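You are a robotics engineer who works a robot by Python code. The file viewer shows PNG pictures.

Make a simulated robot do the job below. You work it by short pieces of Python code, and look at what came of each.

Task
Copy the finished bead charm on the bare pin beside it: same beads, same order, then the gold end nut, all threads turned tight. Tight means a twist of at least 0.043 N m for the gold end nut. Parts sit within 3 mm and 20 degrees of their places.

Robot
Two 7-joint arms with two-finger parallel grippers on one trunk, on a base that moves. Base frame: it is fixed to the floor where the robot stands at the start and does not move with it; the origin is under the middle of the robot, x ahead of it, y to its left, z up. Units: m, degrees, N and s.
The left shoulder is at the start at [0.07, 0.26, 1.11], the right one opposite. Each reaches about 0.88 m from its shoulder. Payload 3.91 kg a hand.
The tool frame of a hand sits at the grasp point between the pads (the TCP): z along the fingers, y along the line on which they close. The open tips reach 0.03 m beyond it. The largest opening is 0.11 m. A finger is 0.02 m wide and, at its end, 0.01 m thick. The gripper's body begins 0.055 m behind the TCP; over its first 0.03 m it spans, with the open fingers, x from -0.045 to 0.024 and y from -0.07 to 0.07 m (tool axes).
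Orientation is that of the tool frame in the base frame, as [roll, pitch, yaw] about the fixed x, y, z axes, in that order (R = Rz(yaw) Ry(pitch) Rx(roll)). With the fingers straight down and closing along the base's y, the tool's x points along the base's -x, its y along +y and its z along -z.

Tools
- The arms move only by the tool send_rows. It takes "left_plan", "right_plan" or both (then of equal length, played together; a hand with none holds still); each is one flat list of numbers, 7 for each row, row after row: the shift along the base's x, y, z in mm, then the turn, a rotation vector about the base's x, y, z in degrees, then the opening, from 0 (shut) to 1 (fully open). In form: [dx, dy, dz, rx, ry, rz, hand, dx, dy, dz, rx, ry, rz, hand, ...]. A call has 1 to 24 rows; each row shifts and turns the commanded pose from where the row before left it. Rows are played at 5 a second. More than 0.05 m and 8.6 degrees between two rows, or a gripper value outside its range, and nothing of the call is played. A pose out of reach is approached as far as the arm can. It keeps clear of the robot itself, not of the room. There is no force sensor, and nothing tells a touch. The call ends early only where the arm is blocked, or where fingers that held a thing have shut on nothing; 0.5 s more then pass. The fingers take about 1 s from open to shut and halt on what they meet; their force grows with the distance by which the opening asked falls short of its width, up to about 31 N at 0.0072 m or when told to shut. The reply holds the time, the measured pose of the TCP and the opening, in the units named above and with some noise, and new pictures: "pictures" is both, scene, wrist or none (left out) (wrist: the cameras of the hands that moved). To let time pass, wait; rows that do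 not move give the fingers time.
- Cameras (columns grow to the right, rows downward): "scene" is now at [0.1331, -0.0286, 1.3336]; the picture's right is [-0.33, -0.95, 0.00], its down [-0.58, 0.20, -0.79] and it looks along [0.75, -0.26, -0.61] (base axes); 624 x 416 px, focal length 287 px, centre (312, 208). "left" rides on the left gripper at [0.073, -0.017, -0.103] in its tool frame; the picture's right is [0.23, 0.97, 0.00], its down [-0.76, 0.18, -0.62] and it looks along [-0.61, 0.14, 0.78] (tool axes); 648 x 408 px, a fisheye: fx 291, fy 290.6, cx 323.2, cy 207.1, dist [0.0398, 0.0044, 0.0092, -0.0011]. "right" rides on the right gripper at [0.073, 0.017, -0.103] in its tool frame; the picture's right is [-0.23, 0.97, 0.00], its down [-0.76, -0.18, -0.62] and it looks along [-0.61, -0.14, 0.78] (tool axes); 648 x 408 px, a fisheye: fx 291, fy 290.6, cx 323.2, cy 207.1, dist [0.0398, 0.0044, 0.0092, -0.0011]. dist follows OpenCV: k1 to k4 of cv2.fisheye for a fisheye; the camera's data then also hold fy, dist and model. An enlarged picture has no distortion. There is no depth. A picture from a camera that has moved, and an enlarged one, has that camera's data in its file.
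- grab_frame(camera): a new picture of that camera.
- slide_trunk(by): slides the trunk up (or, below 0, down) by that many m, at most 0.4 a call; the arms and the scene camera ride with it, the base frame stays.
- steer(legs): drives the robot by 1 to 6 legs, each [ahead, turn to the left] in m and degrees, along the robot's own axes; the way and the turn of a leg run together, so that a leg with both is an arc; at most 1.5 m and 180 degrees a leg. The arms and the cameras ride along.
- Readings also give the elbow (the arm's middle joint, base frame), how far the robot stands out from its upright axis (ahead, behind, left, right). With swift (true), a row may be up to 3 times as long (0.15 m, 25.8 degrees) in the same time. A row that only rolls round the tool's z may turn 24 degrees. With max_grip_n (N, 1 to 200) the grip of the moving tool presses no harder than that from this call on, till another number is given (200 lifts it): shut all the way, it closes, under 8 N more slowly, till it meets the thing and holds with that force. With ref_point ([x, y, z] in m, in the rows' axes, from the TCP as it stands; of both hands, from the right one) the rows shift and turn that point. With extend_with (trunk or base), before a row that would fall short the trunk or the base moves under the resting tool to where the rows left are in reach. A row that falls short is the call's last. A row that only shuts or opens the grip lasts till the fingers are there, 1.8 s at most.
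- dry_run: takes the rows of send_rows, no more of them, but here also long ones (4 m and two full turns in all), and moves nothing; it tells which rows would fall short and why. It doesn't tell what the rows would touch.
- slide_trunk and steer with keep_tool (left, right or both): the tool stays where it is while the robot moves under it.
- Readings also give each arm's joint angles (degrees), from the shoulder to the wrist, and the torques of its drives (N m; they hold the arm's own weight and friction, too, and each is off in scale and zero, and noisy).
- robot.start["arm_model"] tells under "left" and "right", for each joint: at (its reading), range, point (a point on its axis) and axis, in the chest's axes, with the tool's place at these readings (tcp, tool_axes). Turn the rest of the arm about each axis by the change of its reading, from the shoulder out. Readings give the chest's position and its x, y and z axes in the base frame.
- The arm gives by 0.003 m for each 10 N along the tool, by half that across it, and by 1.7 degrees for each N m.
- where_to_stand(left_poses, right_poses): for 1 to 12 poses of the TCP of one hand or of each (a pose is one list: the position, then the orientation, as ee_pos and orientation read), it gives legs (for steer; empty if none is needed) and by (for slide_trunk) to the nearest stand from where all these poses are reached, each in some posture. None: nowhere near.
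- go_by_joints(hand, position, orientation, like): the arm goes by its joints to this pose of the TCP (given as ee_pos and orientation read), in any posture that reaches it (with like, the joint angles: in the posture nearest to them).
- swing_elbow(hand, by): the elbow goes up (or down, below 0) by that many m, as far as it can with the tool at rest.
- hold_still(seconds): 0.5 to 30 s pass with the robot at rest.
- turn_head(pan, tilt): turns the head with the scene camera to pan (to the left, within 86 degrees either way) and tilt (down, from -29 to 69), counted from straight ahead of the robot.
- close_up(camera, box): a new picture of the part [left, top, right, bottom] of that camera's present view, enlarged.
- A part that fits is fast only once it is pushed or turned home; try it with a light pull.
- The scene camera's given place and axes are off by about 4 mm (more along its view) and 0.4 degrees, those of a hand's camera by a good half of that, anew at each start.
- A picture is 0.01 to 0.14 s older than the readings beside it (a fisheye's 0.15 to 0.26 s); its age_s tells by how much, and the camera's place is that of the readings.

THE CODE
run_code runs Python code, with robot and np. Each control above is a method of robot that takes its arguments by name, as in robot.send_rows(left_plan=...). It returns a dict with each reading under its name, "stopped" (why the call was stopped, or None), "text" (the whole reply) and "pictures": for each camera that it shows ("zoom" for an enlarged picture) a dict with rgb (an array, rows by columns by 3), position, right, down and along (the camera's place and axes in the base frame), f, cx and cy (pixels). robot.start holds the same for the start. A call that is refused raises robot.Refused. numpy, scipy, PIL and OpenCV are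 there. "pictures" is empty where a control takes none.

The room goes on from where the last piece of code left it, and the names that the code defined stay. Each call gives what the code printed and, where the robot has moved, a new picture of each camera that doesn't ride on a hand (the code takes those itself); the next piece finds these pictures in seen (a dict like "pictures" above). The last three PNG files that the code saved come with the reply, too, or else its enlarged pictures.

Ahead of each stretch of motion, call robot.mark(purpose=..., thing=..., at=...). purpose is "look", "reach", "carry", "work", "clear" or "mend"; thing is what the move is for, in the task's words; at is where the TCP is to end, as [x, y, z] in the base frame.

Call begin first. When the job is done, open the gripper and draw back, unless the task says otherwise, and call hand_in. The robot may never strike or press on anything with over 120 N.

Request:
begin()

```text
The code runs in /workdir/runs/start0.
clock: 0.0
left_ee_pos: [0.5876, 0.2356, 1.1196]
left_orientation: [180.0, 0.0, 180.0]
left_finger_gap: 0.1103
left_joint angles: [134.0, 13.4, -129.2, 69.5, -83.6, 48.4, 133.6]
left_joint torques: [22.3, -2.17, 4.83, -3.52, -0.25, -0.16, 0.04]
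left_elbow: [0.3529, 0.3246, 1.3567]
right_ee_pos: [0.4759, -0.295, 1.1263]
right_orientation: [179.9, 0.0, -180.0]
right_finger_gap: 0.11
right_joint angles: [144.4, 33.0, -122.1, 102.4, -83.6, 42.9, 148.8]
right_joint torques: [11.39, -3.41, 7.55, -5.94, 0.04, 0.1, 0.06]
right_elbow: [0.2777, -0.447, 1.3691]
trunk travel left (down, up): [-0.62, 0.32]
robot x, y, heading: [-0.0002, 0.0008, 0.1]
stands out: [0.641, 0.284, 0.408, 0.524]
chest position: [0.0006, 0.0, 1.1101]
chest axes: [[1.0, 0.0, -0.0002], [0.0, 1.0, 0.0001], [0.0002, -0.0001, 1.0]]
head pan, tilt: [-19.0, 37.5]
at 0 s; pictures: scene
```

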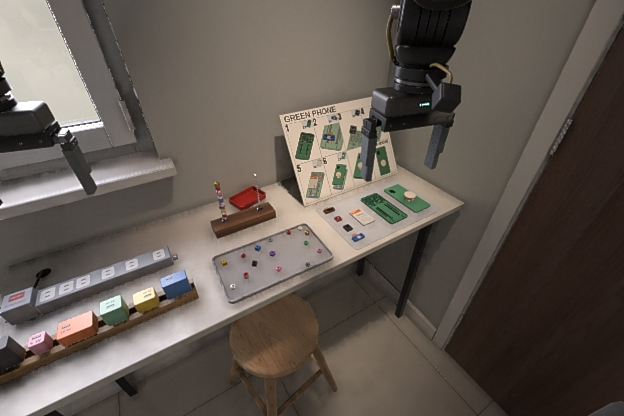

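```python
from PIL import Image
import json
print(robot.start.keys())
print({k:(v if k!='pictures' else None) for k,v in robot.start.items()})
def sv(p,name): Image.fromarray(np.asarray(p['rgb']).astype(np.uint8)).save(name)
r=robot.close_up(camera='scene',box=[195,160,295,245]); z1=r['pictures']['zoom']; sv(z1,'z1.png')
r=robot.close_up(camera='scene',box=[205,215,340,310]); z2=r['pictures']['zoom']; sv(z2,'z2.png')
print({k:v for k,v in z1.items() if k!='rgb'}, z1['rgb'].shape)
```

```text
dict_keys(['stopped', 'text', 'clock', 'left_ee_pos', 'left_orientation', 'left_finger_gap', 'left_joint angles', 'left_joint torques', 'left_elbow', 'right_ee_pos', 'right_orientation', 'right_finger_gap', 'right_joint angles', 'right_joint torques', 'right_elbow', 'trunk travel left (down, up)', 'robot x, y, heading', 'stands out', 'chest position', 'chest axes', 'head pan, tilt', 'pictures', 'arm_model'])
{'stopped': None, 'text': 'clock: 0.0\nleft_ee_pos: [0.5876, 0.2356, 1.1196]\nleft_orientation: [180.0, 0.0, 180.0]\nleft_finger_gap: 0.1103\nleft_joint angles: [134.0, 13.4, -129.2, 69.5, -83.6, 48.4, 133.6]\nleft_joint torques: [22.3, -2.17, 4.83, -3.52, -0.25, -0.16, 0.04]\nleft_elbow: [0.3529, 0.3246, 1.3567]\nright_ee_pos: [0.4759, -0.295, 1.1263]\nright_orientation: [179.9, 0.0, -180.0]\nright_finger_gap: 0.11\nright_joint angles: [144.4, 33.0, -122.1, 102.4, -83.6, 42.9, 148.8]\nright_joint torques: [11.39, -3.41, 7.55, -5.94, 0.04, 0.1, 0.06]\nright_elbow: [0.2777, -0.447, 1.3691]\ntrunk travel left (down, up): [-0.62, 0.32]\nrobot x, y, heading: [-0.0002, 0.0008, 0.1]\nstands out: [0.641, 0.284, 0.408, 0.524]\nchest position: [0.0006, 0.0, 1.1101]\nchest axes: [[1.0, 0.0, -0.0002], [0.0, 1.0, 0.0001], [0.0002, -0.0001, 1.0]]\nhead pan, tilt: [-19.0, 37.5]', 'clock': 0.0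, 'left_ee_pos': [0.5876, 0.2356, 1.1196], 'left_orientation': [180.0, 0.0, 180.0], 'left_finger_gap': 0.1103, 'left_joint angles': [134.0, 13.4, -129.2, 69.5, -83.6, 48.4, 133.6], 'left_joint torques': [22.3, -2.17, 4.83, -3.52, -0.25, -0.16, 0.04], 'left_elbow': [0.3529, 0.3246, 1.3567], 'right_ee_pos': [0.4759, -0.295, 1.1263], 'right_orientation': [179.9, 0.0, -180.0], 'right_finger_gap': 0.11, 'right_joint angles': [144.4, 33.0, -122.1, 102.4, -83.6, 42.9, 148.8], 'right_joint torques': [11.39, -3.41, 7.55, -5.94, 0.04, 0.1, 0.06], 'right_elbow': [0.2777, -0.447, 1.3691], 'trunk travel left (down, up)': [-0.62, 0.32], 'robot x, y, heading': [-0.0002, 0.0008, 0.1], 'stands out': [0.641, 0.284, 0.408, 0.524], 'chest position': [0.0006, 0.0, 1.1101], 'chest axes': [[1.0, 0.0, -0.0002], [0.0, 1.0, 0.0001], [0.0002, -0.0001, 1.0]], 'head pan, tilt': [-19.0, 37.5], 'pictures': None, 'arm_model': {'left': {'at': [133.96, 13.39, -129.21, 69.51, -83.65, 48.44, 133.57], 'range': [[-66.0, 170.0], [-23.0, 147.0], [-147.0, 147.0], [2.0, 144.0], [-84.0, 84.0], [-115.0, 115.0], [-172.0, 172.0]], 'point': [[0.0698, 0.1879, 0.0001], [0.0698, 0.2602, 0.0001], [0.1493, 0.2865, 0.0767], [0.3524, 0.3245, 0.2454], [0.5469, 0.1943, 0.2516], [0.5869, 0.2363, 0.2002], [0.5869, 0.2363, 0.1452]], 'axis': [[0.0, -1.0, 0.0001], [-0.6943, 0.0, 0.7197], [-0.7002, -0.2316, -0.6754], [0.4326, 0.615, -0.6593], [-0.4571, -0.4807, -0.7483], [-0.7246, 0.6892, -0.0002], [-0.0003, 0.0, 1.0]], 'slides': [False, False, False, False, False, False, False], 'tcp': [0.5869, 0.2363, 0.0102], 'tool_axes': [[-1.0, 0.0, -0.0003], [0.0, 1.0, 0.0], [0.0003, 0.0, -1.0]]}, 'right': {'at': [144.42, 33.04, -122.13, 102.37, -83.65, 42.87, 148.75], 'range': [[-66.0, 170.0], [-23.0, 147.0], [-147.0, 147.0], [2.0, 144.0], [-84.0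, 84.0], [-115.0, 115.0], [-172.0, 172.0]], 'point': [[0.0698, -0.1877, 0.0001], [0.0698, -0.2601, 0.0001], [0.1251, -0.322, 0.0775], [0.276, -0.4444, 0.2602], [0.4302, -0.2681, 0.2624], [0.4752, -0.2956, 0.2056], [0.4752, -0.2956, 0.1506]], 'axis': [[0.0, -1.0, 0.0001], [0.8135, 0.0, -0.5816], [0.4876, -0.5452, 0.6819], [-0.5202, 0.4459, 0.7284], [0.6265, -0.3804, 0.6803], [0.5194, 0.8546, -0.0004], [-0.0003, -0.0002, -1.0]], 'slides': [False, False, False, False, False, False, False], 'tcp': [0.4752, -0.2956, 0.0156], 'tool_axes': [[-1.0, 0.0007, 0.0003], [0.0007, 1.0, -0.0002], [-0.0003, -0.0002, -1.0]]}}}
{'position': array([ 0.1331, -0.0286,  1.3336]), 'right': array([-0.3255, -0.9455,  0.    ]), 'down': array([-0.5762,  0.1984, -0.7929]), 'along': array([ 0.7497, -0.2581, -0.6094]), 'f': 1406.1, 'cx': 639.9, 'cy': 234.9, 'age_s': 0.021} (416, 624, 3)
at 0 s; pictures: z1.png, z2.png
```

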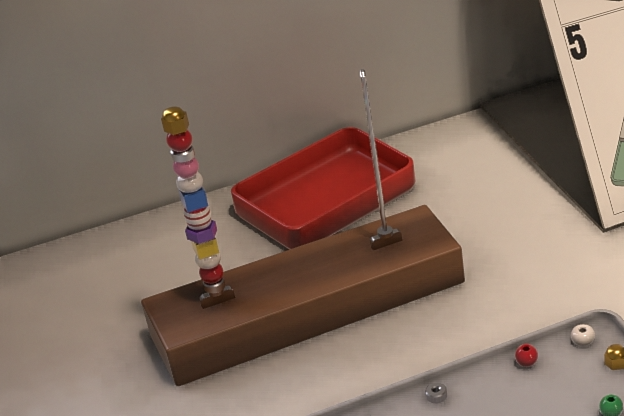

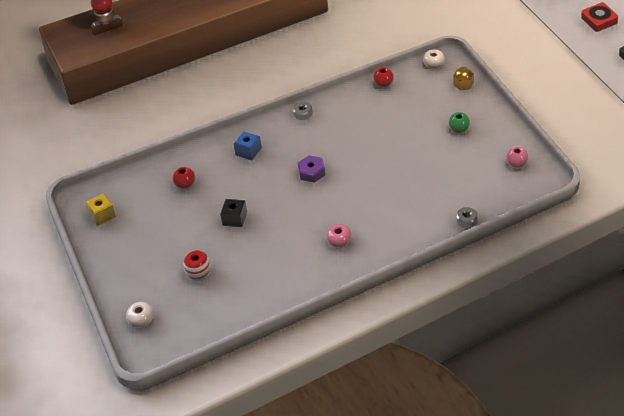

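```python
def zoom(cam,box,name=None,scale=1):
    r=robot.close_up(camera=cam,box=box); z=r['pictures']['zoom']
    if name:
        im=Image.fromarray(np.asarray(z['rgb']).astype(np.uint8))
        if scale!=1: im=im.resize((im.width*scale,im.height*scale),Image.LANCZOS)
        im.save(name)
    return z
a=zoom('scene',[185,177,260,227],'a.png',2)
b=zoom('scene',[200,178,242,206],'b.png',2)
c=zoom('scene',[202,198,244,226],'c.png',2)
```

```text
at 0 s; pictures: a.png, b.png, c.png
```

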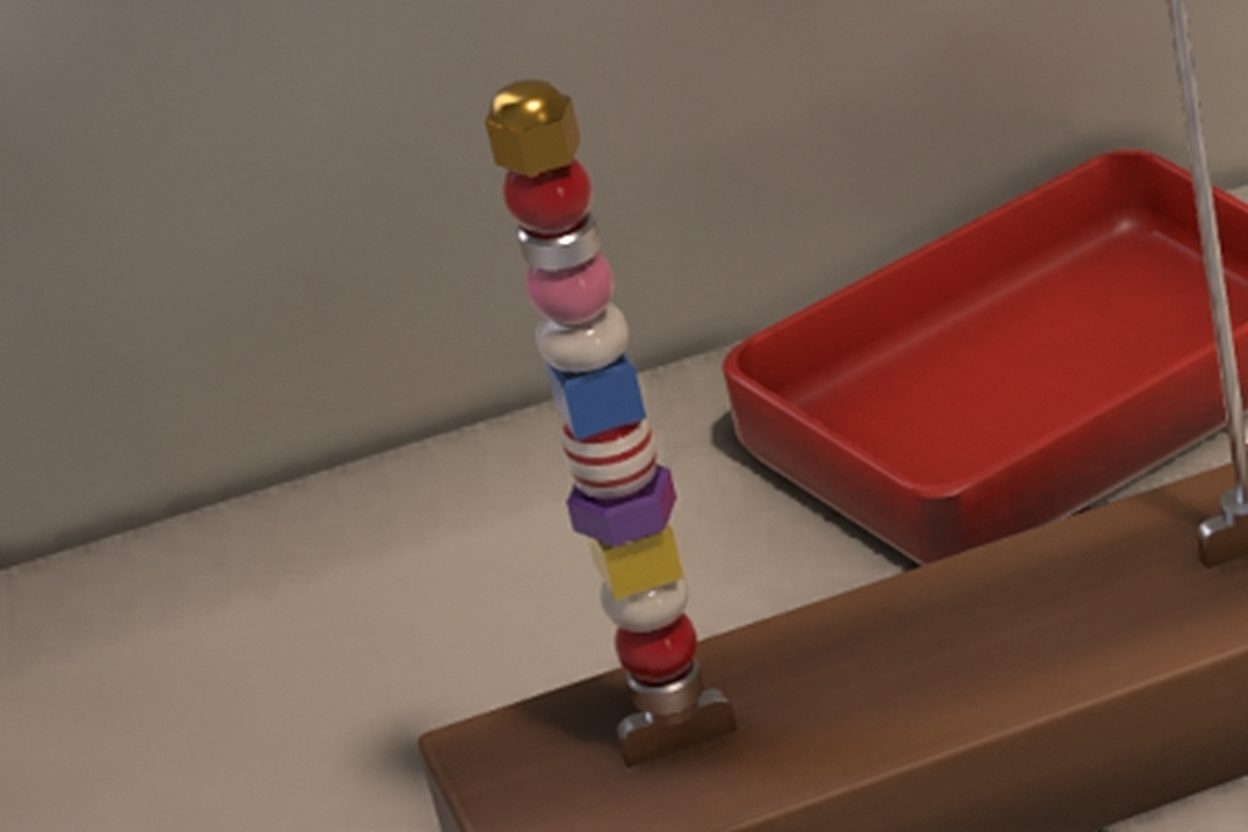

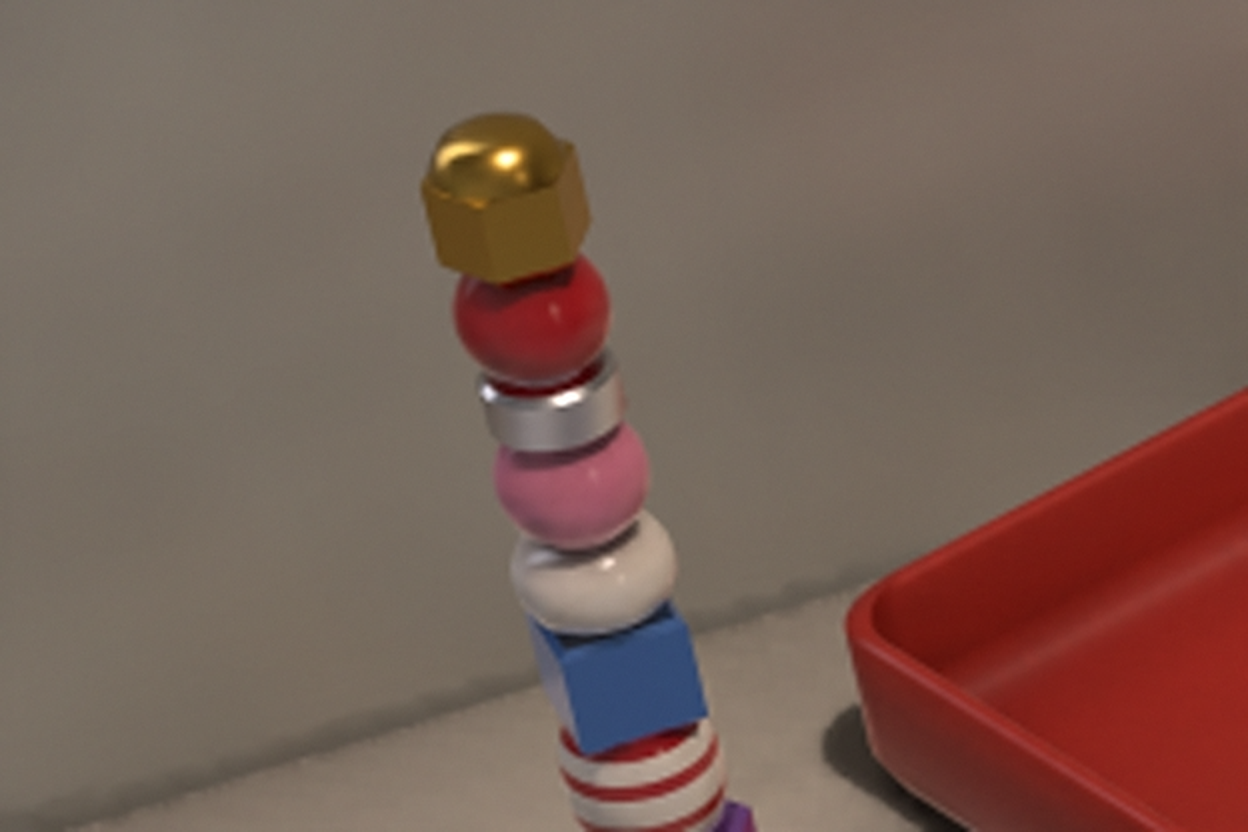

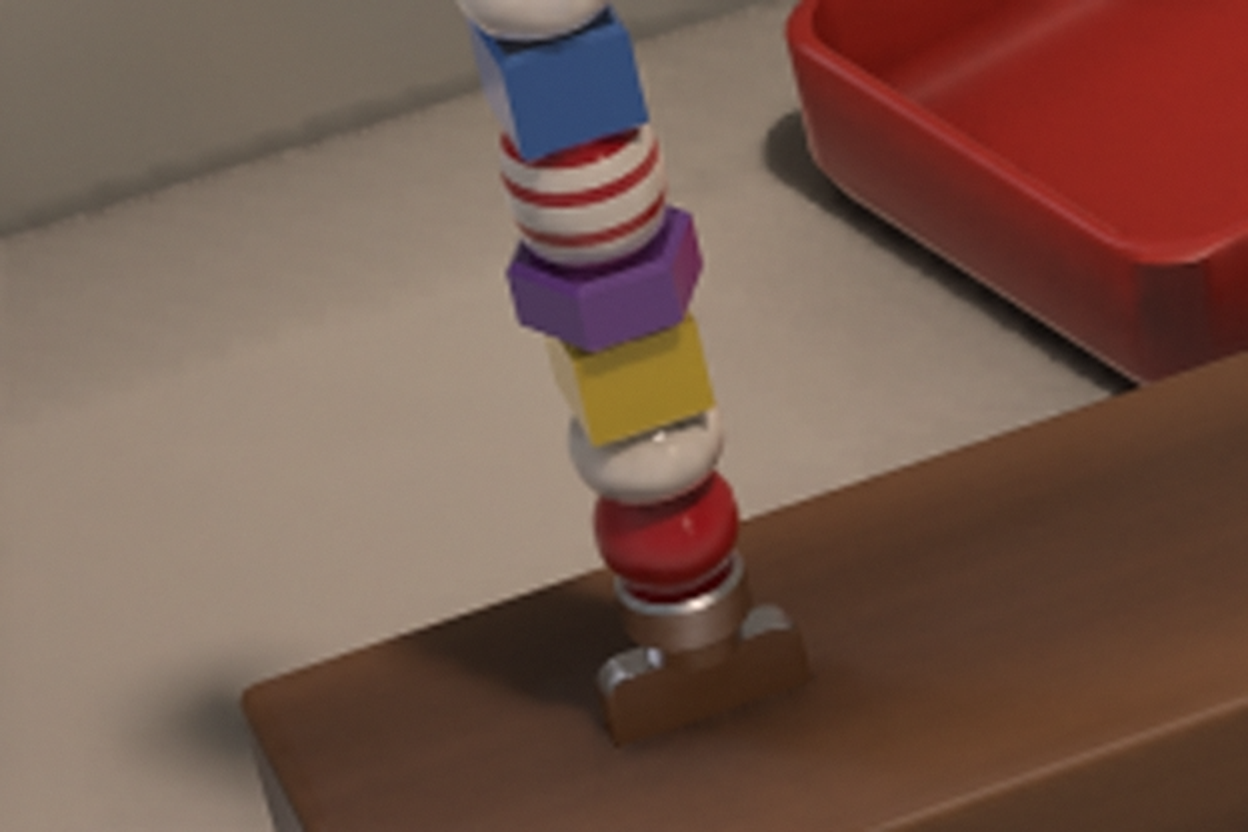

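```python
a=zoom('scene',[225,168,291,212],'a.png',2)
b=zoom('scene',[212,238,296,294],'b.png',2)
c=zoom('scene',[260,220,338,272],'c.png',2)
```

```text
at 0 s; pictures: a.png, b.png, c.png
```

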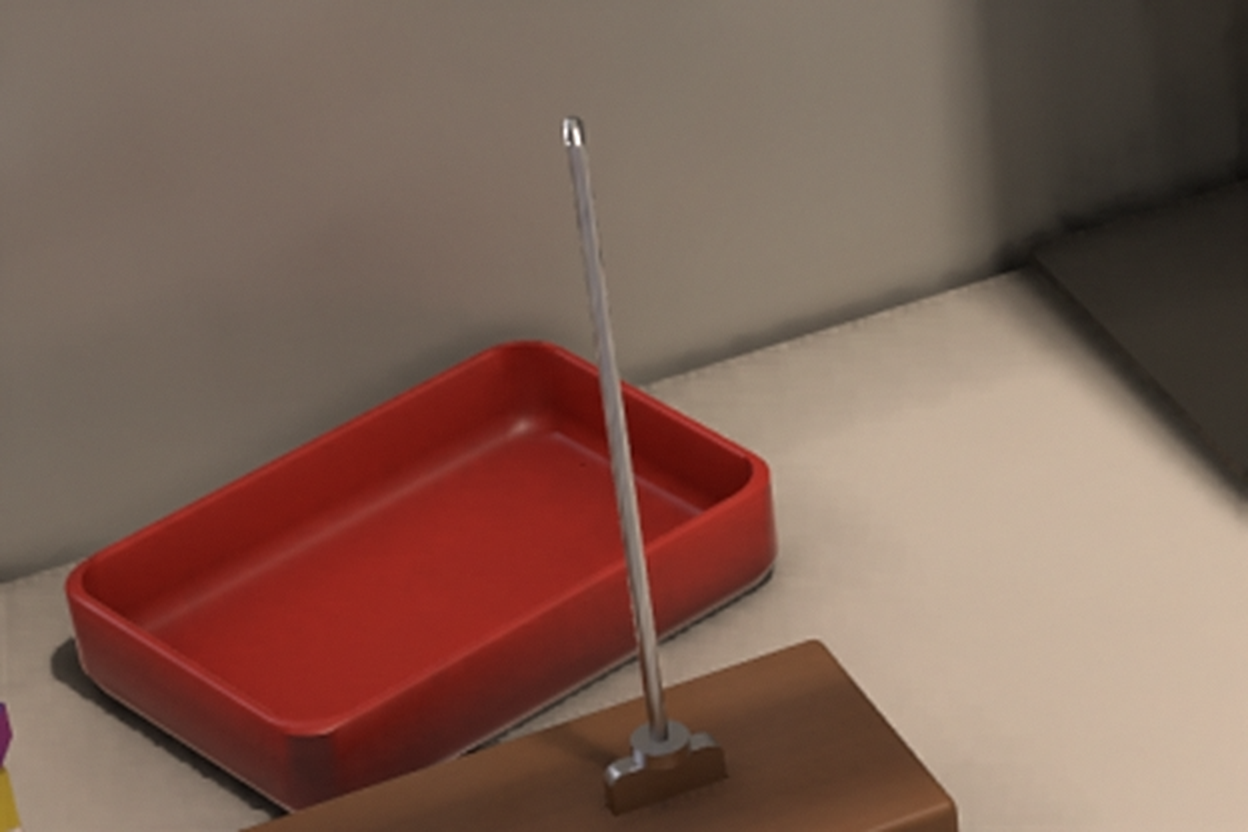

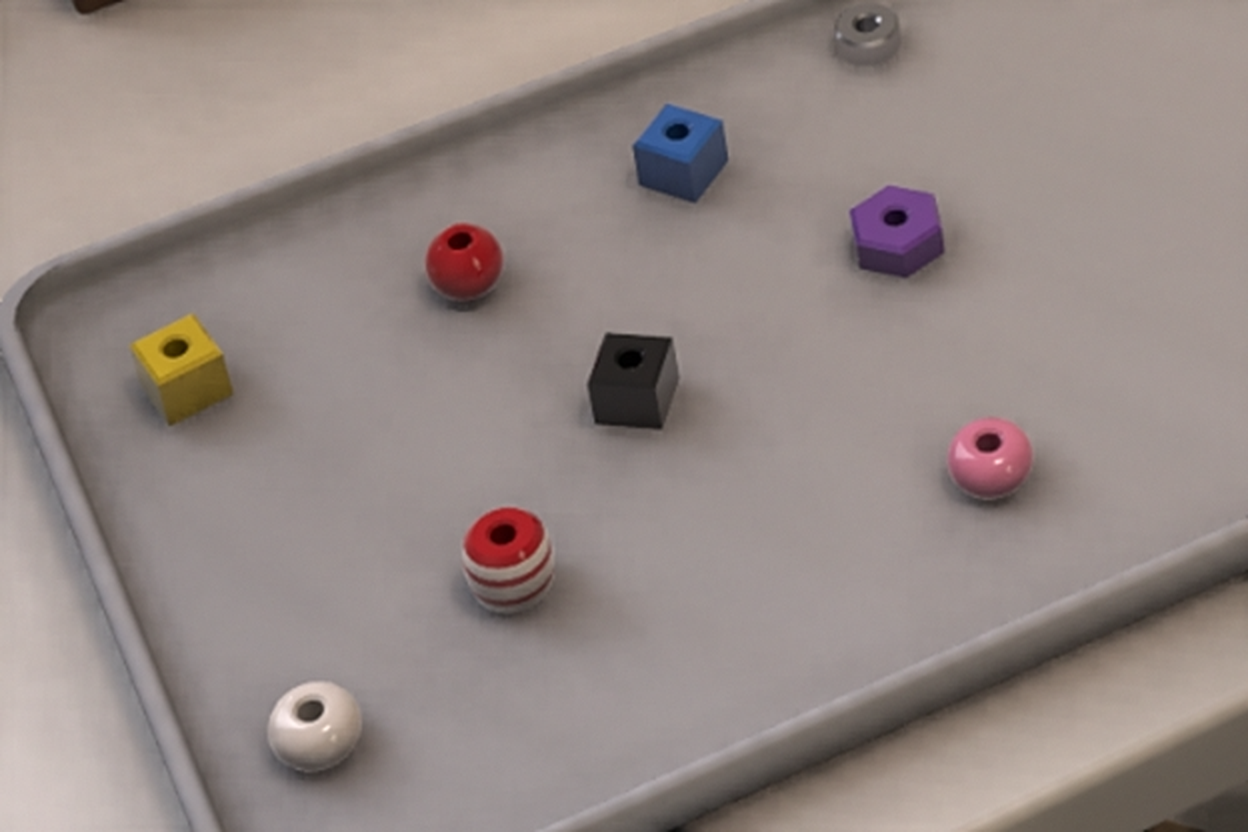

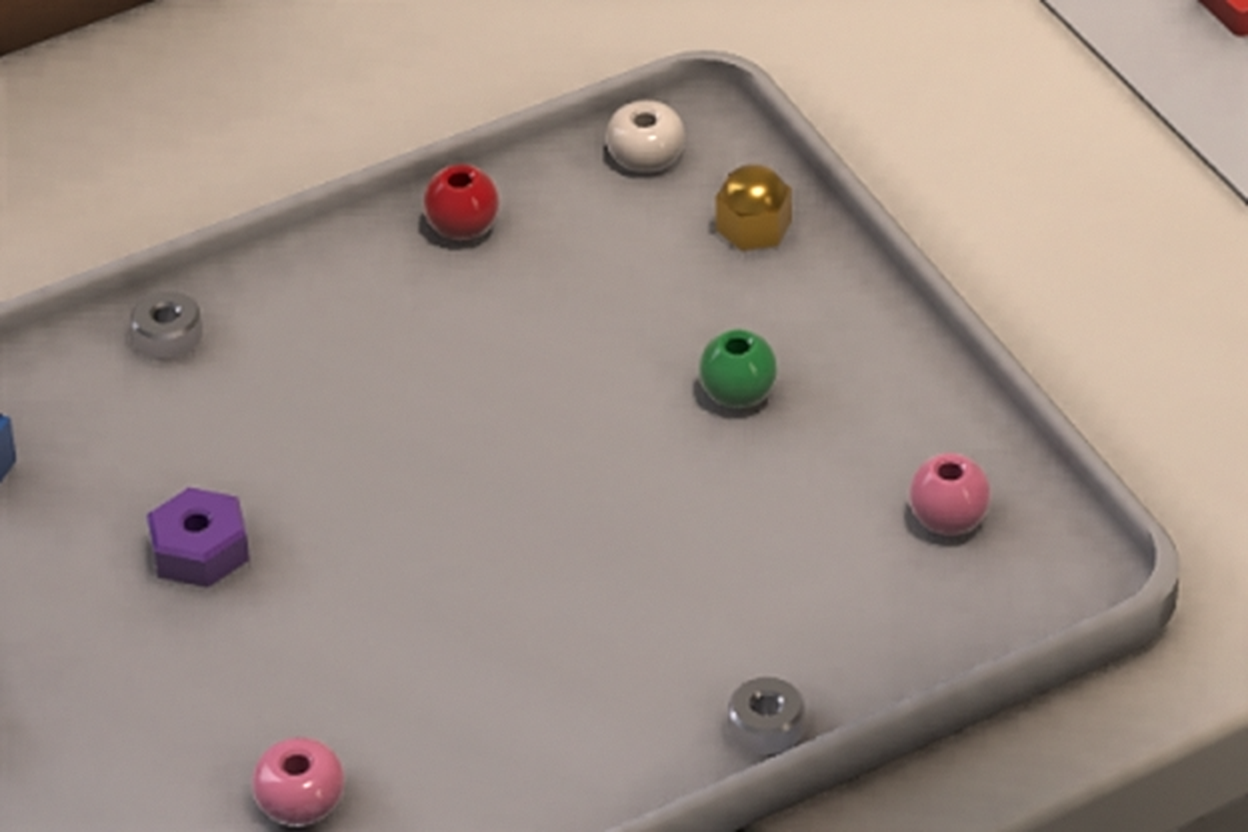

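```python
L0=robot.grab_frame(camera='left')['pictures']['left']; R0=robot.grab_frame(camera='right')['pictures']['right']
for p,n in((L0,'a.png'),(R0,'b.png')):
    Image.fromarray(p['rgb']).resize((1296,816),Image.LANCZOS).save(n); print({k:v for k,v in p.items() if k!='rgb'})
```

```text
{'position': array([0.5149, 0.2192, 1.2228]), 'right': array([-2.259e-01,  9.742e-01,  2.000e-04]), 'down': array([0.7623, 0.1766, 0.6226]), 'along': array([ 0.6065,  0.1408, -0.7825]), 'f': 291.0, 'cx': 323.2, 'cy': 207.1, 'fy': 290.6, 'dist': array([ 0.0398,  0.0044,  0.0092, -0.0011]), 'model': 'fisheye', 'age_s': 0.194}
{'position': array([ 0.403 , -0.2773,  1.2275]), 'right': array([ 0.2289,  0.9735, -0.0014]), 'down': array([ 0.7622, -0.1784,  0.6222]), 'along': array([ 0.6055, -0.1435, -0.7828]), 'f': 291.0, 'cx': 323.2, 'cy': 207.1, 'fy': 290.6, 'dist': array([ 0.0398,  0.0044,  0.0092, -0.0011]), 'model': 'fisheye', 'age_s': 0.199}
at 0 s; pictures: a.png, b.png
```

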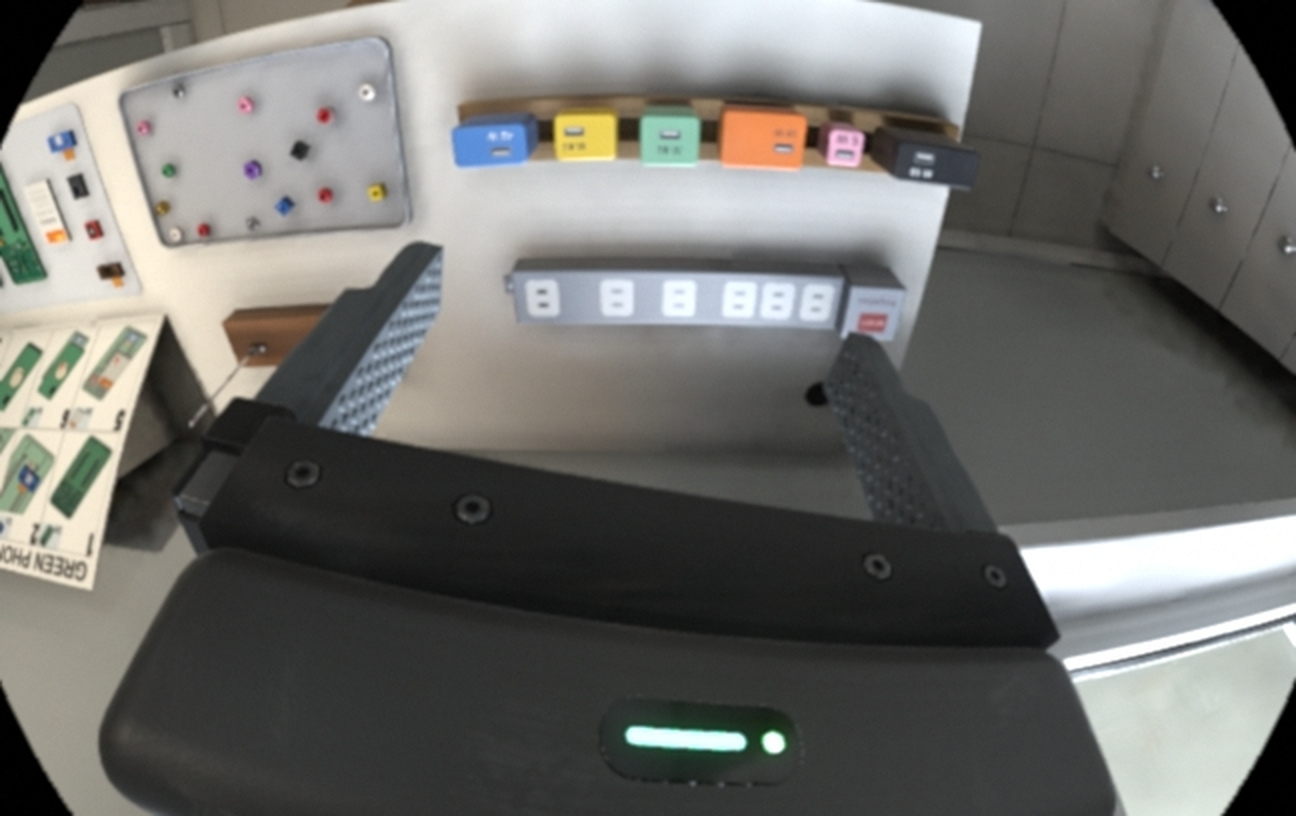

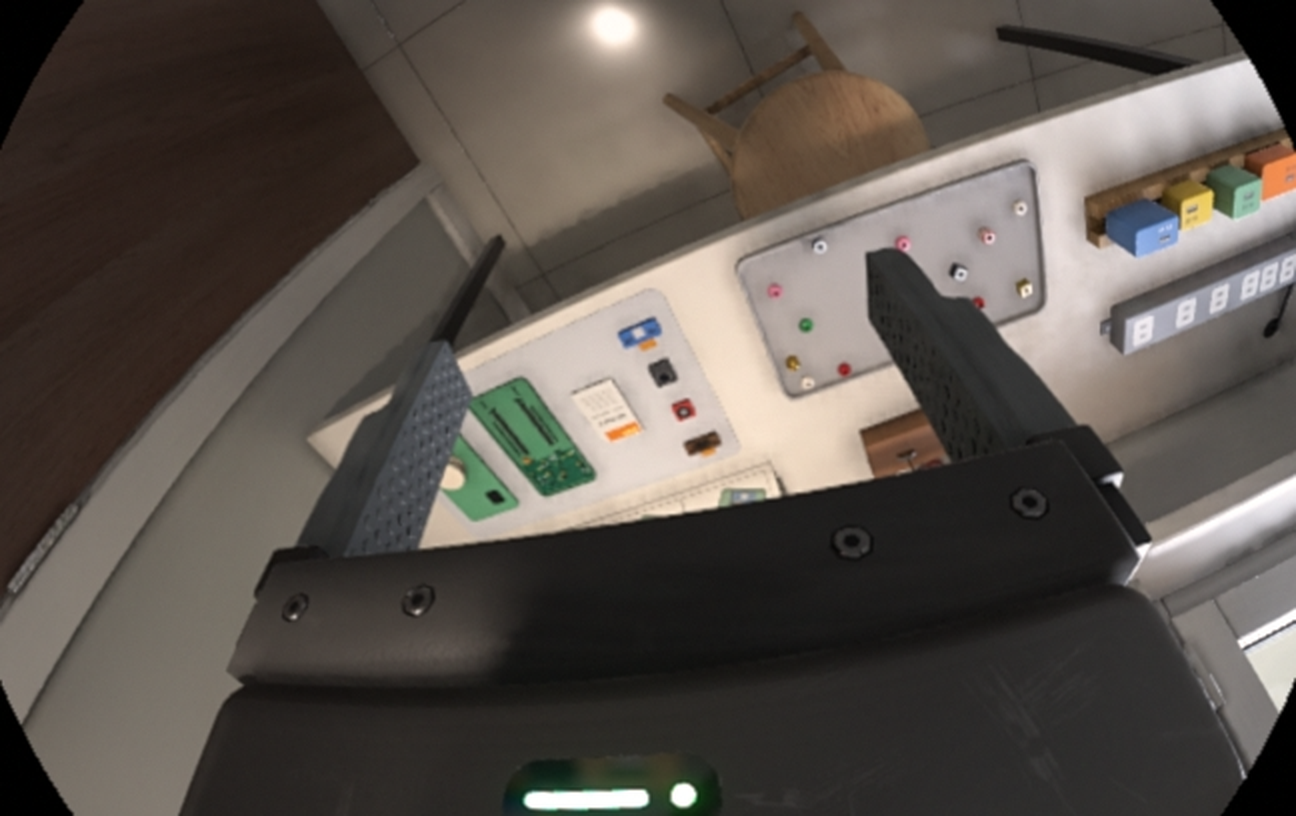

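```python
import cv2
from scipy.spatial.transform import Rotation as Rot
from scipy.optimize import least_squares
np.set_printoptions(precision=4,suppress=True,linewidth=150)
def axes(p):
    M=np.array([p['right'],p['down'],p['along']],float)
    U,S,Vt=np.linalg.svd(M); return U@Vt
def ray(p,u,v):
    if p.get('model')=='fisheye':
        K=np.array([[p['f'],0,p['cx']],[0,p['fy'],p['cy']],[0,0,1.]])
        x,y=cv2.fisheye.undistortPoints(np.array([[[u,v]]],float),K,np.array(p['dist'],float))[0,0]
    else:
        x=(u-p['cx'])/p['f']; y=(v-p['cy'])/p.get('fy',p['f'])
    d=axes(p).T@np.array([x,y,1.]); return np.array(p['position'],float),d/np.linalg.norm(d)
def proj(p,P):
    c=axes(p)@(np.array(P,float)-p['position'])
    if p.get('model')=='fisheye':
        r=np.hypot(c[0],c[1]); th=np.arctan2(r,c[2]); k=p['dist']
        td=th*(1+k[0]*th**2+k[1]*th**4+k[2]*th**6+k[3]*th**8)
        return np.array([p['cx']+p['f']*td*c[0]/r,p['cy']+p['fy']*td*c[1]/r])
    return np.array([p['cx']+p['f']*c[0]/c[2],p['cy']+p.get('fy',p['f'])*c[1]/c[2]])
def tri(rays):
    A=np.zeros((3,3));b=np.zeros(3)
    for o,d in rays:
        M=np.eye(3)-np.outer(d,d);A+=M;b+=M@o
    P=np.linalg.solve(A,b)
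    return P,[float(np.linalg.norm(np.cross(P-o,d))) for o,d in rays]
def onz(p,u,v,z):
    o,d=ray(p,u,v); return o+d*(z-o[2])/d[2]
ZL=zoom('left',[50,12,221,126],'a.png',2)
ZR=zoom('right',[360,76,543,198],'b.png',2)
ZS=zoom('scene',[205,215,340,305],'c.png',2)
for p in (ZL,ZR,ZS): print({k:v for k,v in p.items() if k!='rgb'},p['rgb'].shape)
```

```text
{'position': array([0.5149, 0.2192, 1.2228]), 'right': array([-0.2259,  0.9742,  0.0002]), 'down': array([0.7623, 0.1766, 0.6226]), 'along': array([ 0.6065,  0.1408, -0.7825]), 'f': 558.5, 'cx': 856.4, 'cy': 713.0, 'age_s': 0.194} (648, 648, 3)
{'position': array([ 0.403 , -0.2773,  1.2275]), 'right': array([ 0.2289,  0.9735, -0.0014]), 'down': array([ 0.7622, -0.1784,  0.6222]), 'along': array([ 0.6055, -0.1435, -0.7828]), 'f': 761.0, 'cx': -96.7, 'cy': 558.1, 'age_s': 0.199} (648, 648, 3)
{'position': array([ 0.1331, -0.0286,  1.3336]), 'right': array([-0.3255, -0.9455,  0.    ]), 'down': array([-0.5762,  0.1984, -0.7929]), 'along': array([ 0.7497, -0.2581, -0.6094]), 'f': 1328.0, 'cx': 494.6, 'cy': -32.4, 'age_s': 0.021} (416, 624, 3)
at 0 s; pictures: a.png, b.png, c.png
```

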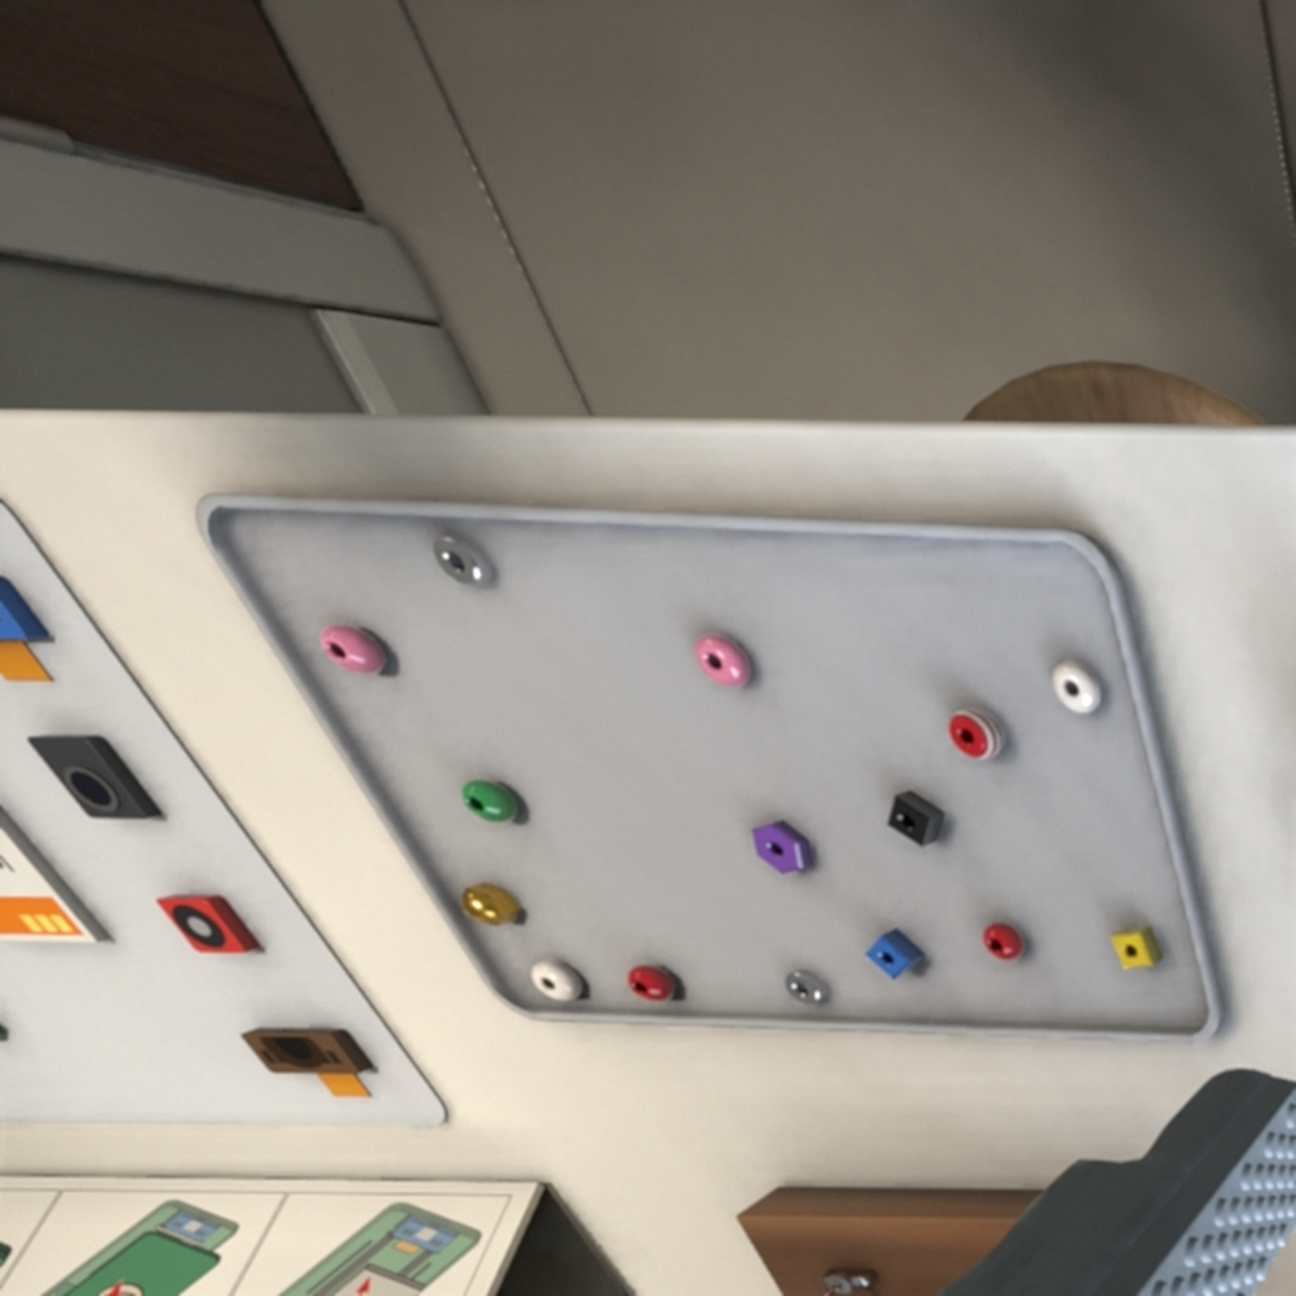

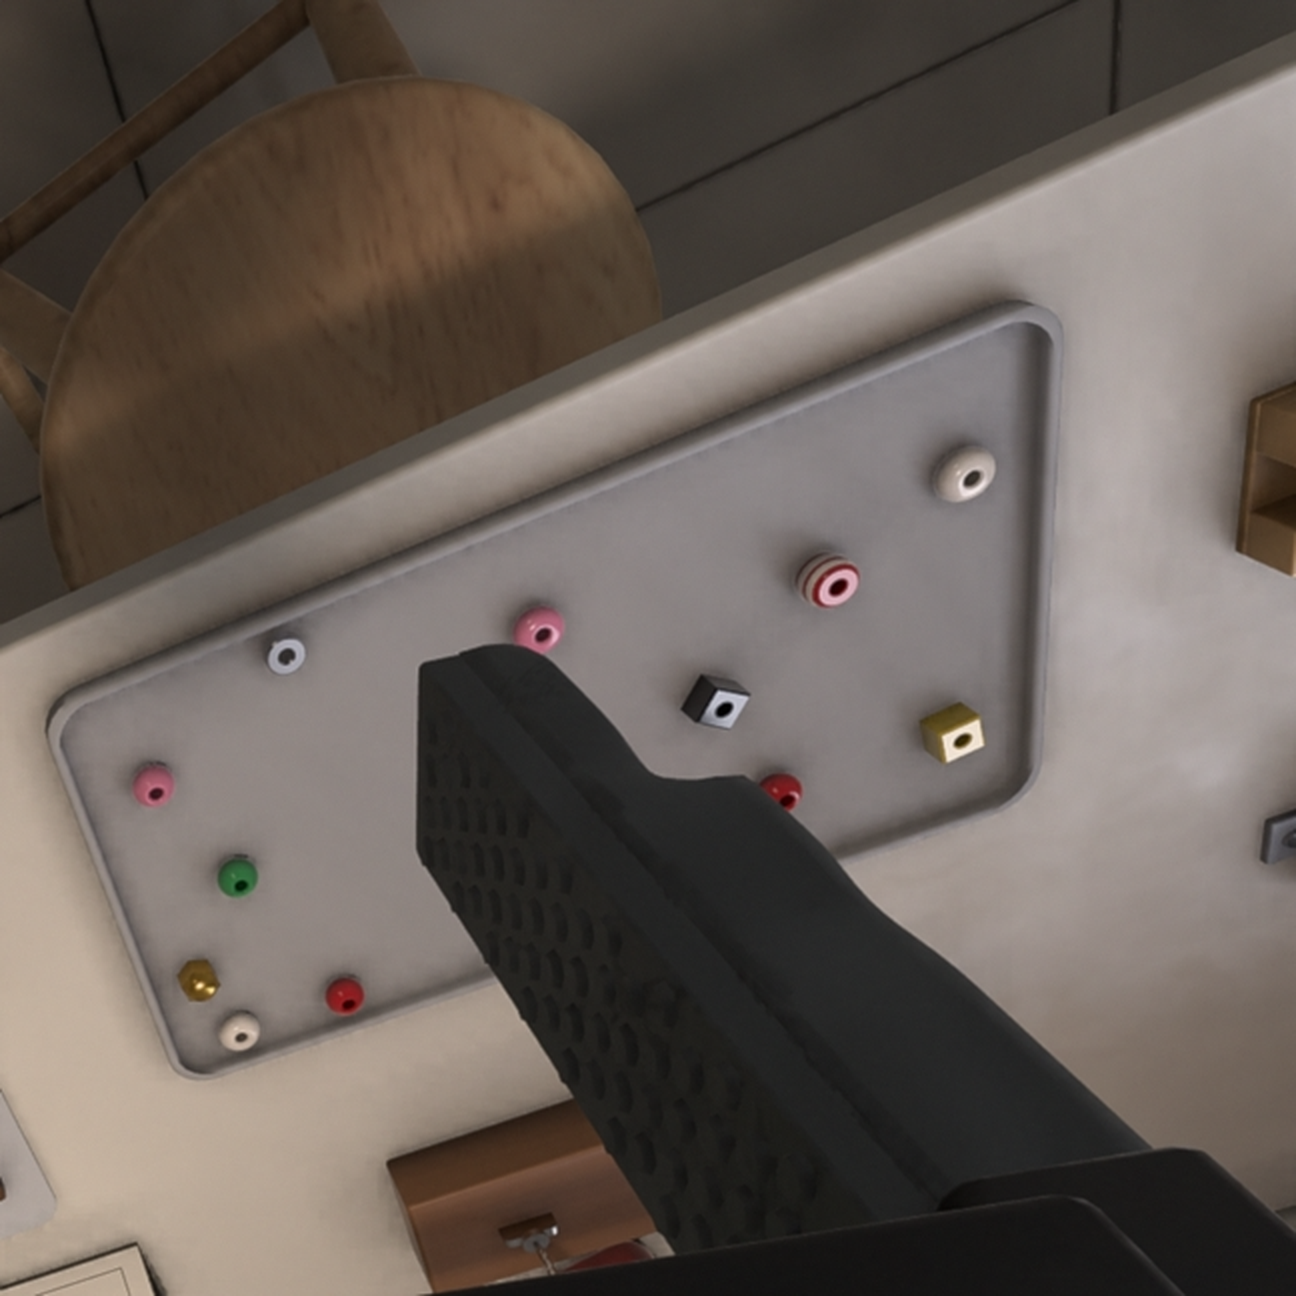

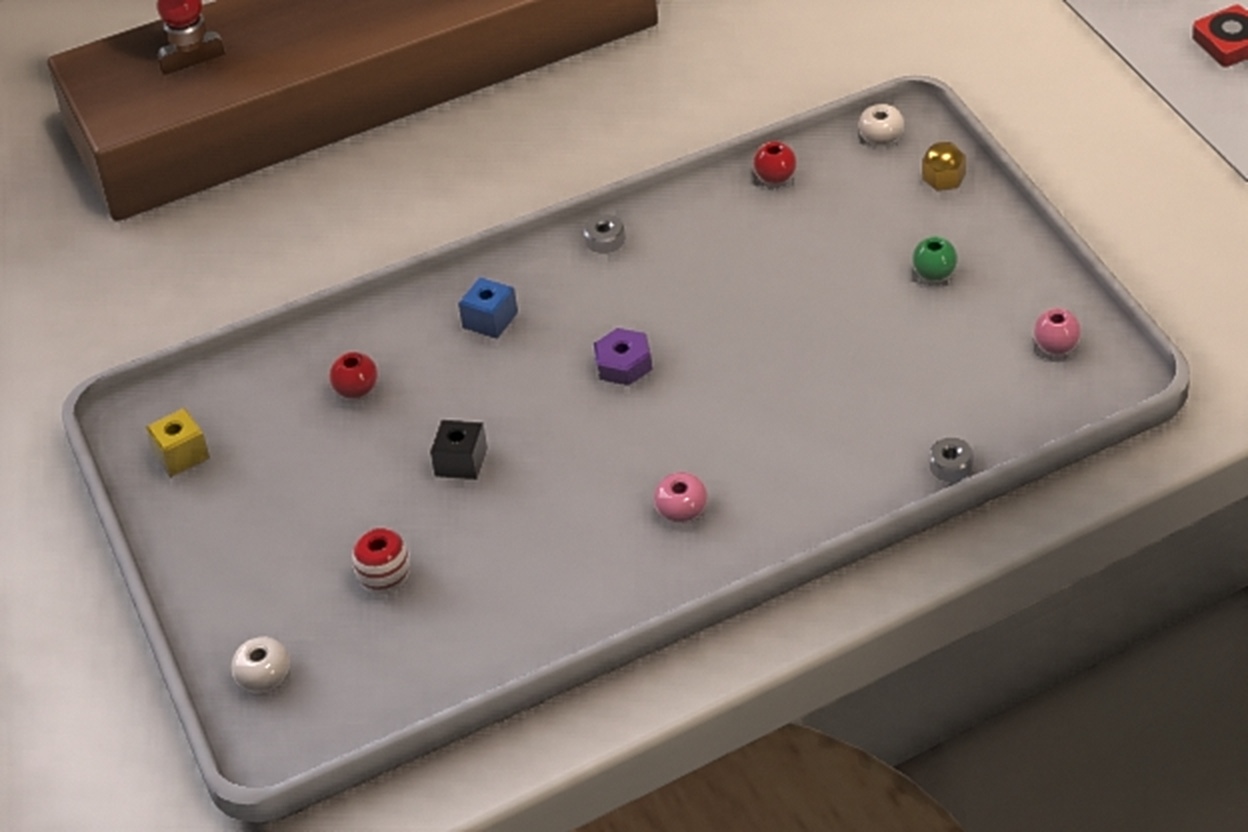

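```python
obs={ # L, R, S  (2x px)
'whiteA':((1072,689),(972,479),(258,655)),
'stripe':((967,736),(838,586),(378,544)),
'black':((908,821),(724,709),(457,436)),
'yellow':((1131,951),(962,740),(173,429)),
'redA':((996,943),(787,800),(351,361)),
'pinkflat':((714,662),(543,634),(680,488)),
'purple':((776,849),None,(621,348)),
'blue':((887,958),None,(486,294)),
'silverA':((801,988),None,(603,227)),
'silverB':((455,561),(287,657),(950,453)),
'pinkball':((336,650),(156,793),(1057,318)),
'green':((476,803),(241,885),(935,246)),
'redB':((640,985),(348,1004),(774,149)),
'whiteB':((547,984),(241,1037),(881,115)),
}
def h2(u): return ((u[0]+.5)/2-.5,(u[1]+.5)/2-.5)
B0={}
for k,o in obs.items():
    rs=[ray(p,*h2(u)) for p,u in zip((ZL,ZR,ZS),o) if u]
    P,e=tri(rs); B0[k]=P
    print(k,P,np.round(np.array(e)*1000,1), tri(rs[:2])[0])
```

```text
whiteA [0.6028 0.0144 0.7705] [1.9 3.7 5. ] [0.6033 0.0172 0.7726]
stripe [ 0.6244 -0.0203  0.7755] [2.1 3.7 5. ] [ 0.6248 -0.0173  0.7774]
black [ 0.6579 -0.0469  0.7732] [2.  4.1 5.2] [ 0.6583 -0.0438  0.7753]
yellow [0.686  0.0276 0.7738] [2.  3.8 5.2] [0.6862 0.0303 0.7761]
redA [ 0.6953 -0.023   0.7738] [2.3 4.  5.2] [ 0.6955 -0.0199  0.7756]
pinkflat [ 0.6221 -0.102   0.7698] [1.7 3.8 4.9] [ 0.6227 -0.0989  0.7717]
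purple [ 0.6838 -0.1031  0.7606] [1. 1.] [ 0.6838 -0.1031  0.7606]
blue [ 0.7153 -0.0693  0.764 ] [1.1 1.1] [ 0.7153 -0.0693  0.764 ]
silverA [ 0.7382 -0.1094  0.7582] [1.1 1.1] [ 0.7382 -0.1094  0.7582]
silverB [ 0.6127 -0.1773  0.7663] [1.5 3.9 4.5] [ 0.6133 -0.1744  0.7682]
pinkball [ 0.647  -0.2218  0.7717] [1.4 3.8 4.4] [ 0.6474 -0.2188  0.7736]
green [ 0.6876 -0.197   0.7717] [1.7 4.2 4.8] [ 0.6879 -0.1938  0.7737]
redB [ 0.7448 -0.1624  0.7723] [2.2 4.4 4.9] [ 0.7449 -0.1594  0.7742]
whiteB [ 0.7536 -0.2002  0.7689] [1.6 4.4 5. ] [ 0.7537 -0.197   0.7713]
at 0 s; pictures: none, as the robot has not moved
```

```python
PL=zoom('left',[80,160,150,225],'a.png',2)
PS=zoom('scene',[195,168,291,240],'b.png',2)
S0=robot.grab_frame(camera='scene')['pictures']['scene']
Image.fromarray(S0['rgb']).resize((1248,832),Image.LANCZOS).save('c.png')
```

```text
at 0 s; pictures: a.png, b.png, c.png
```

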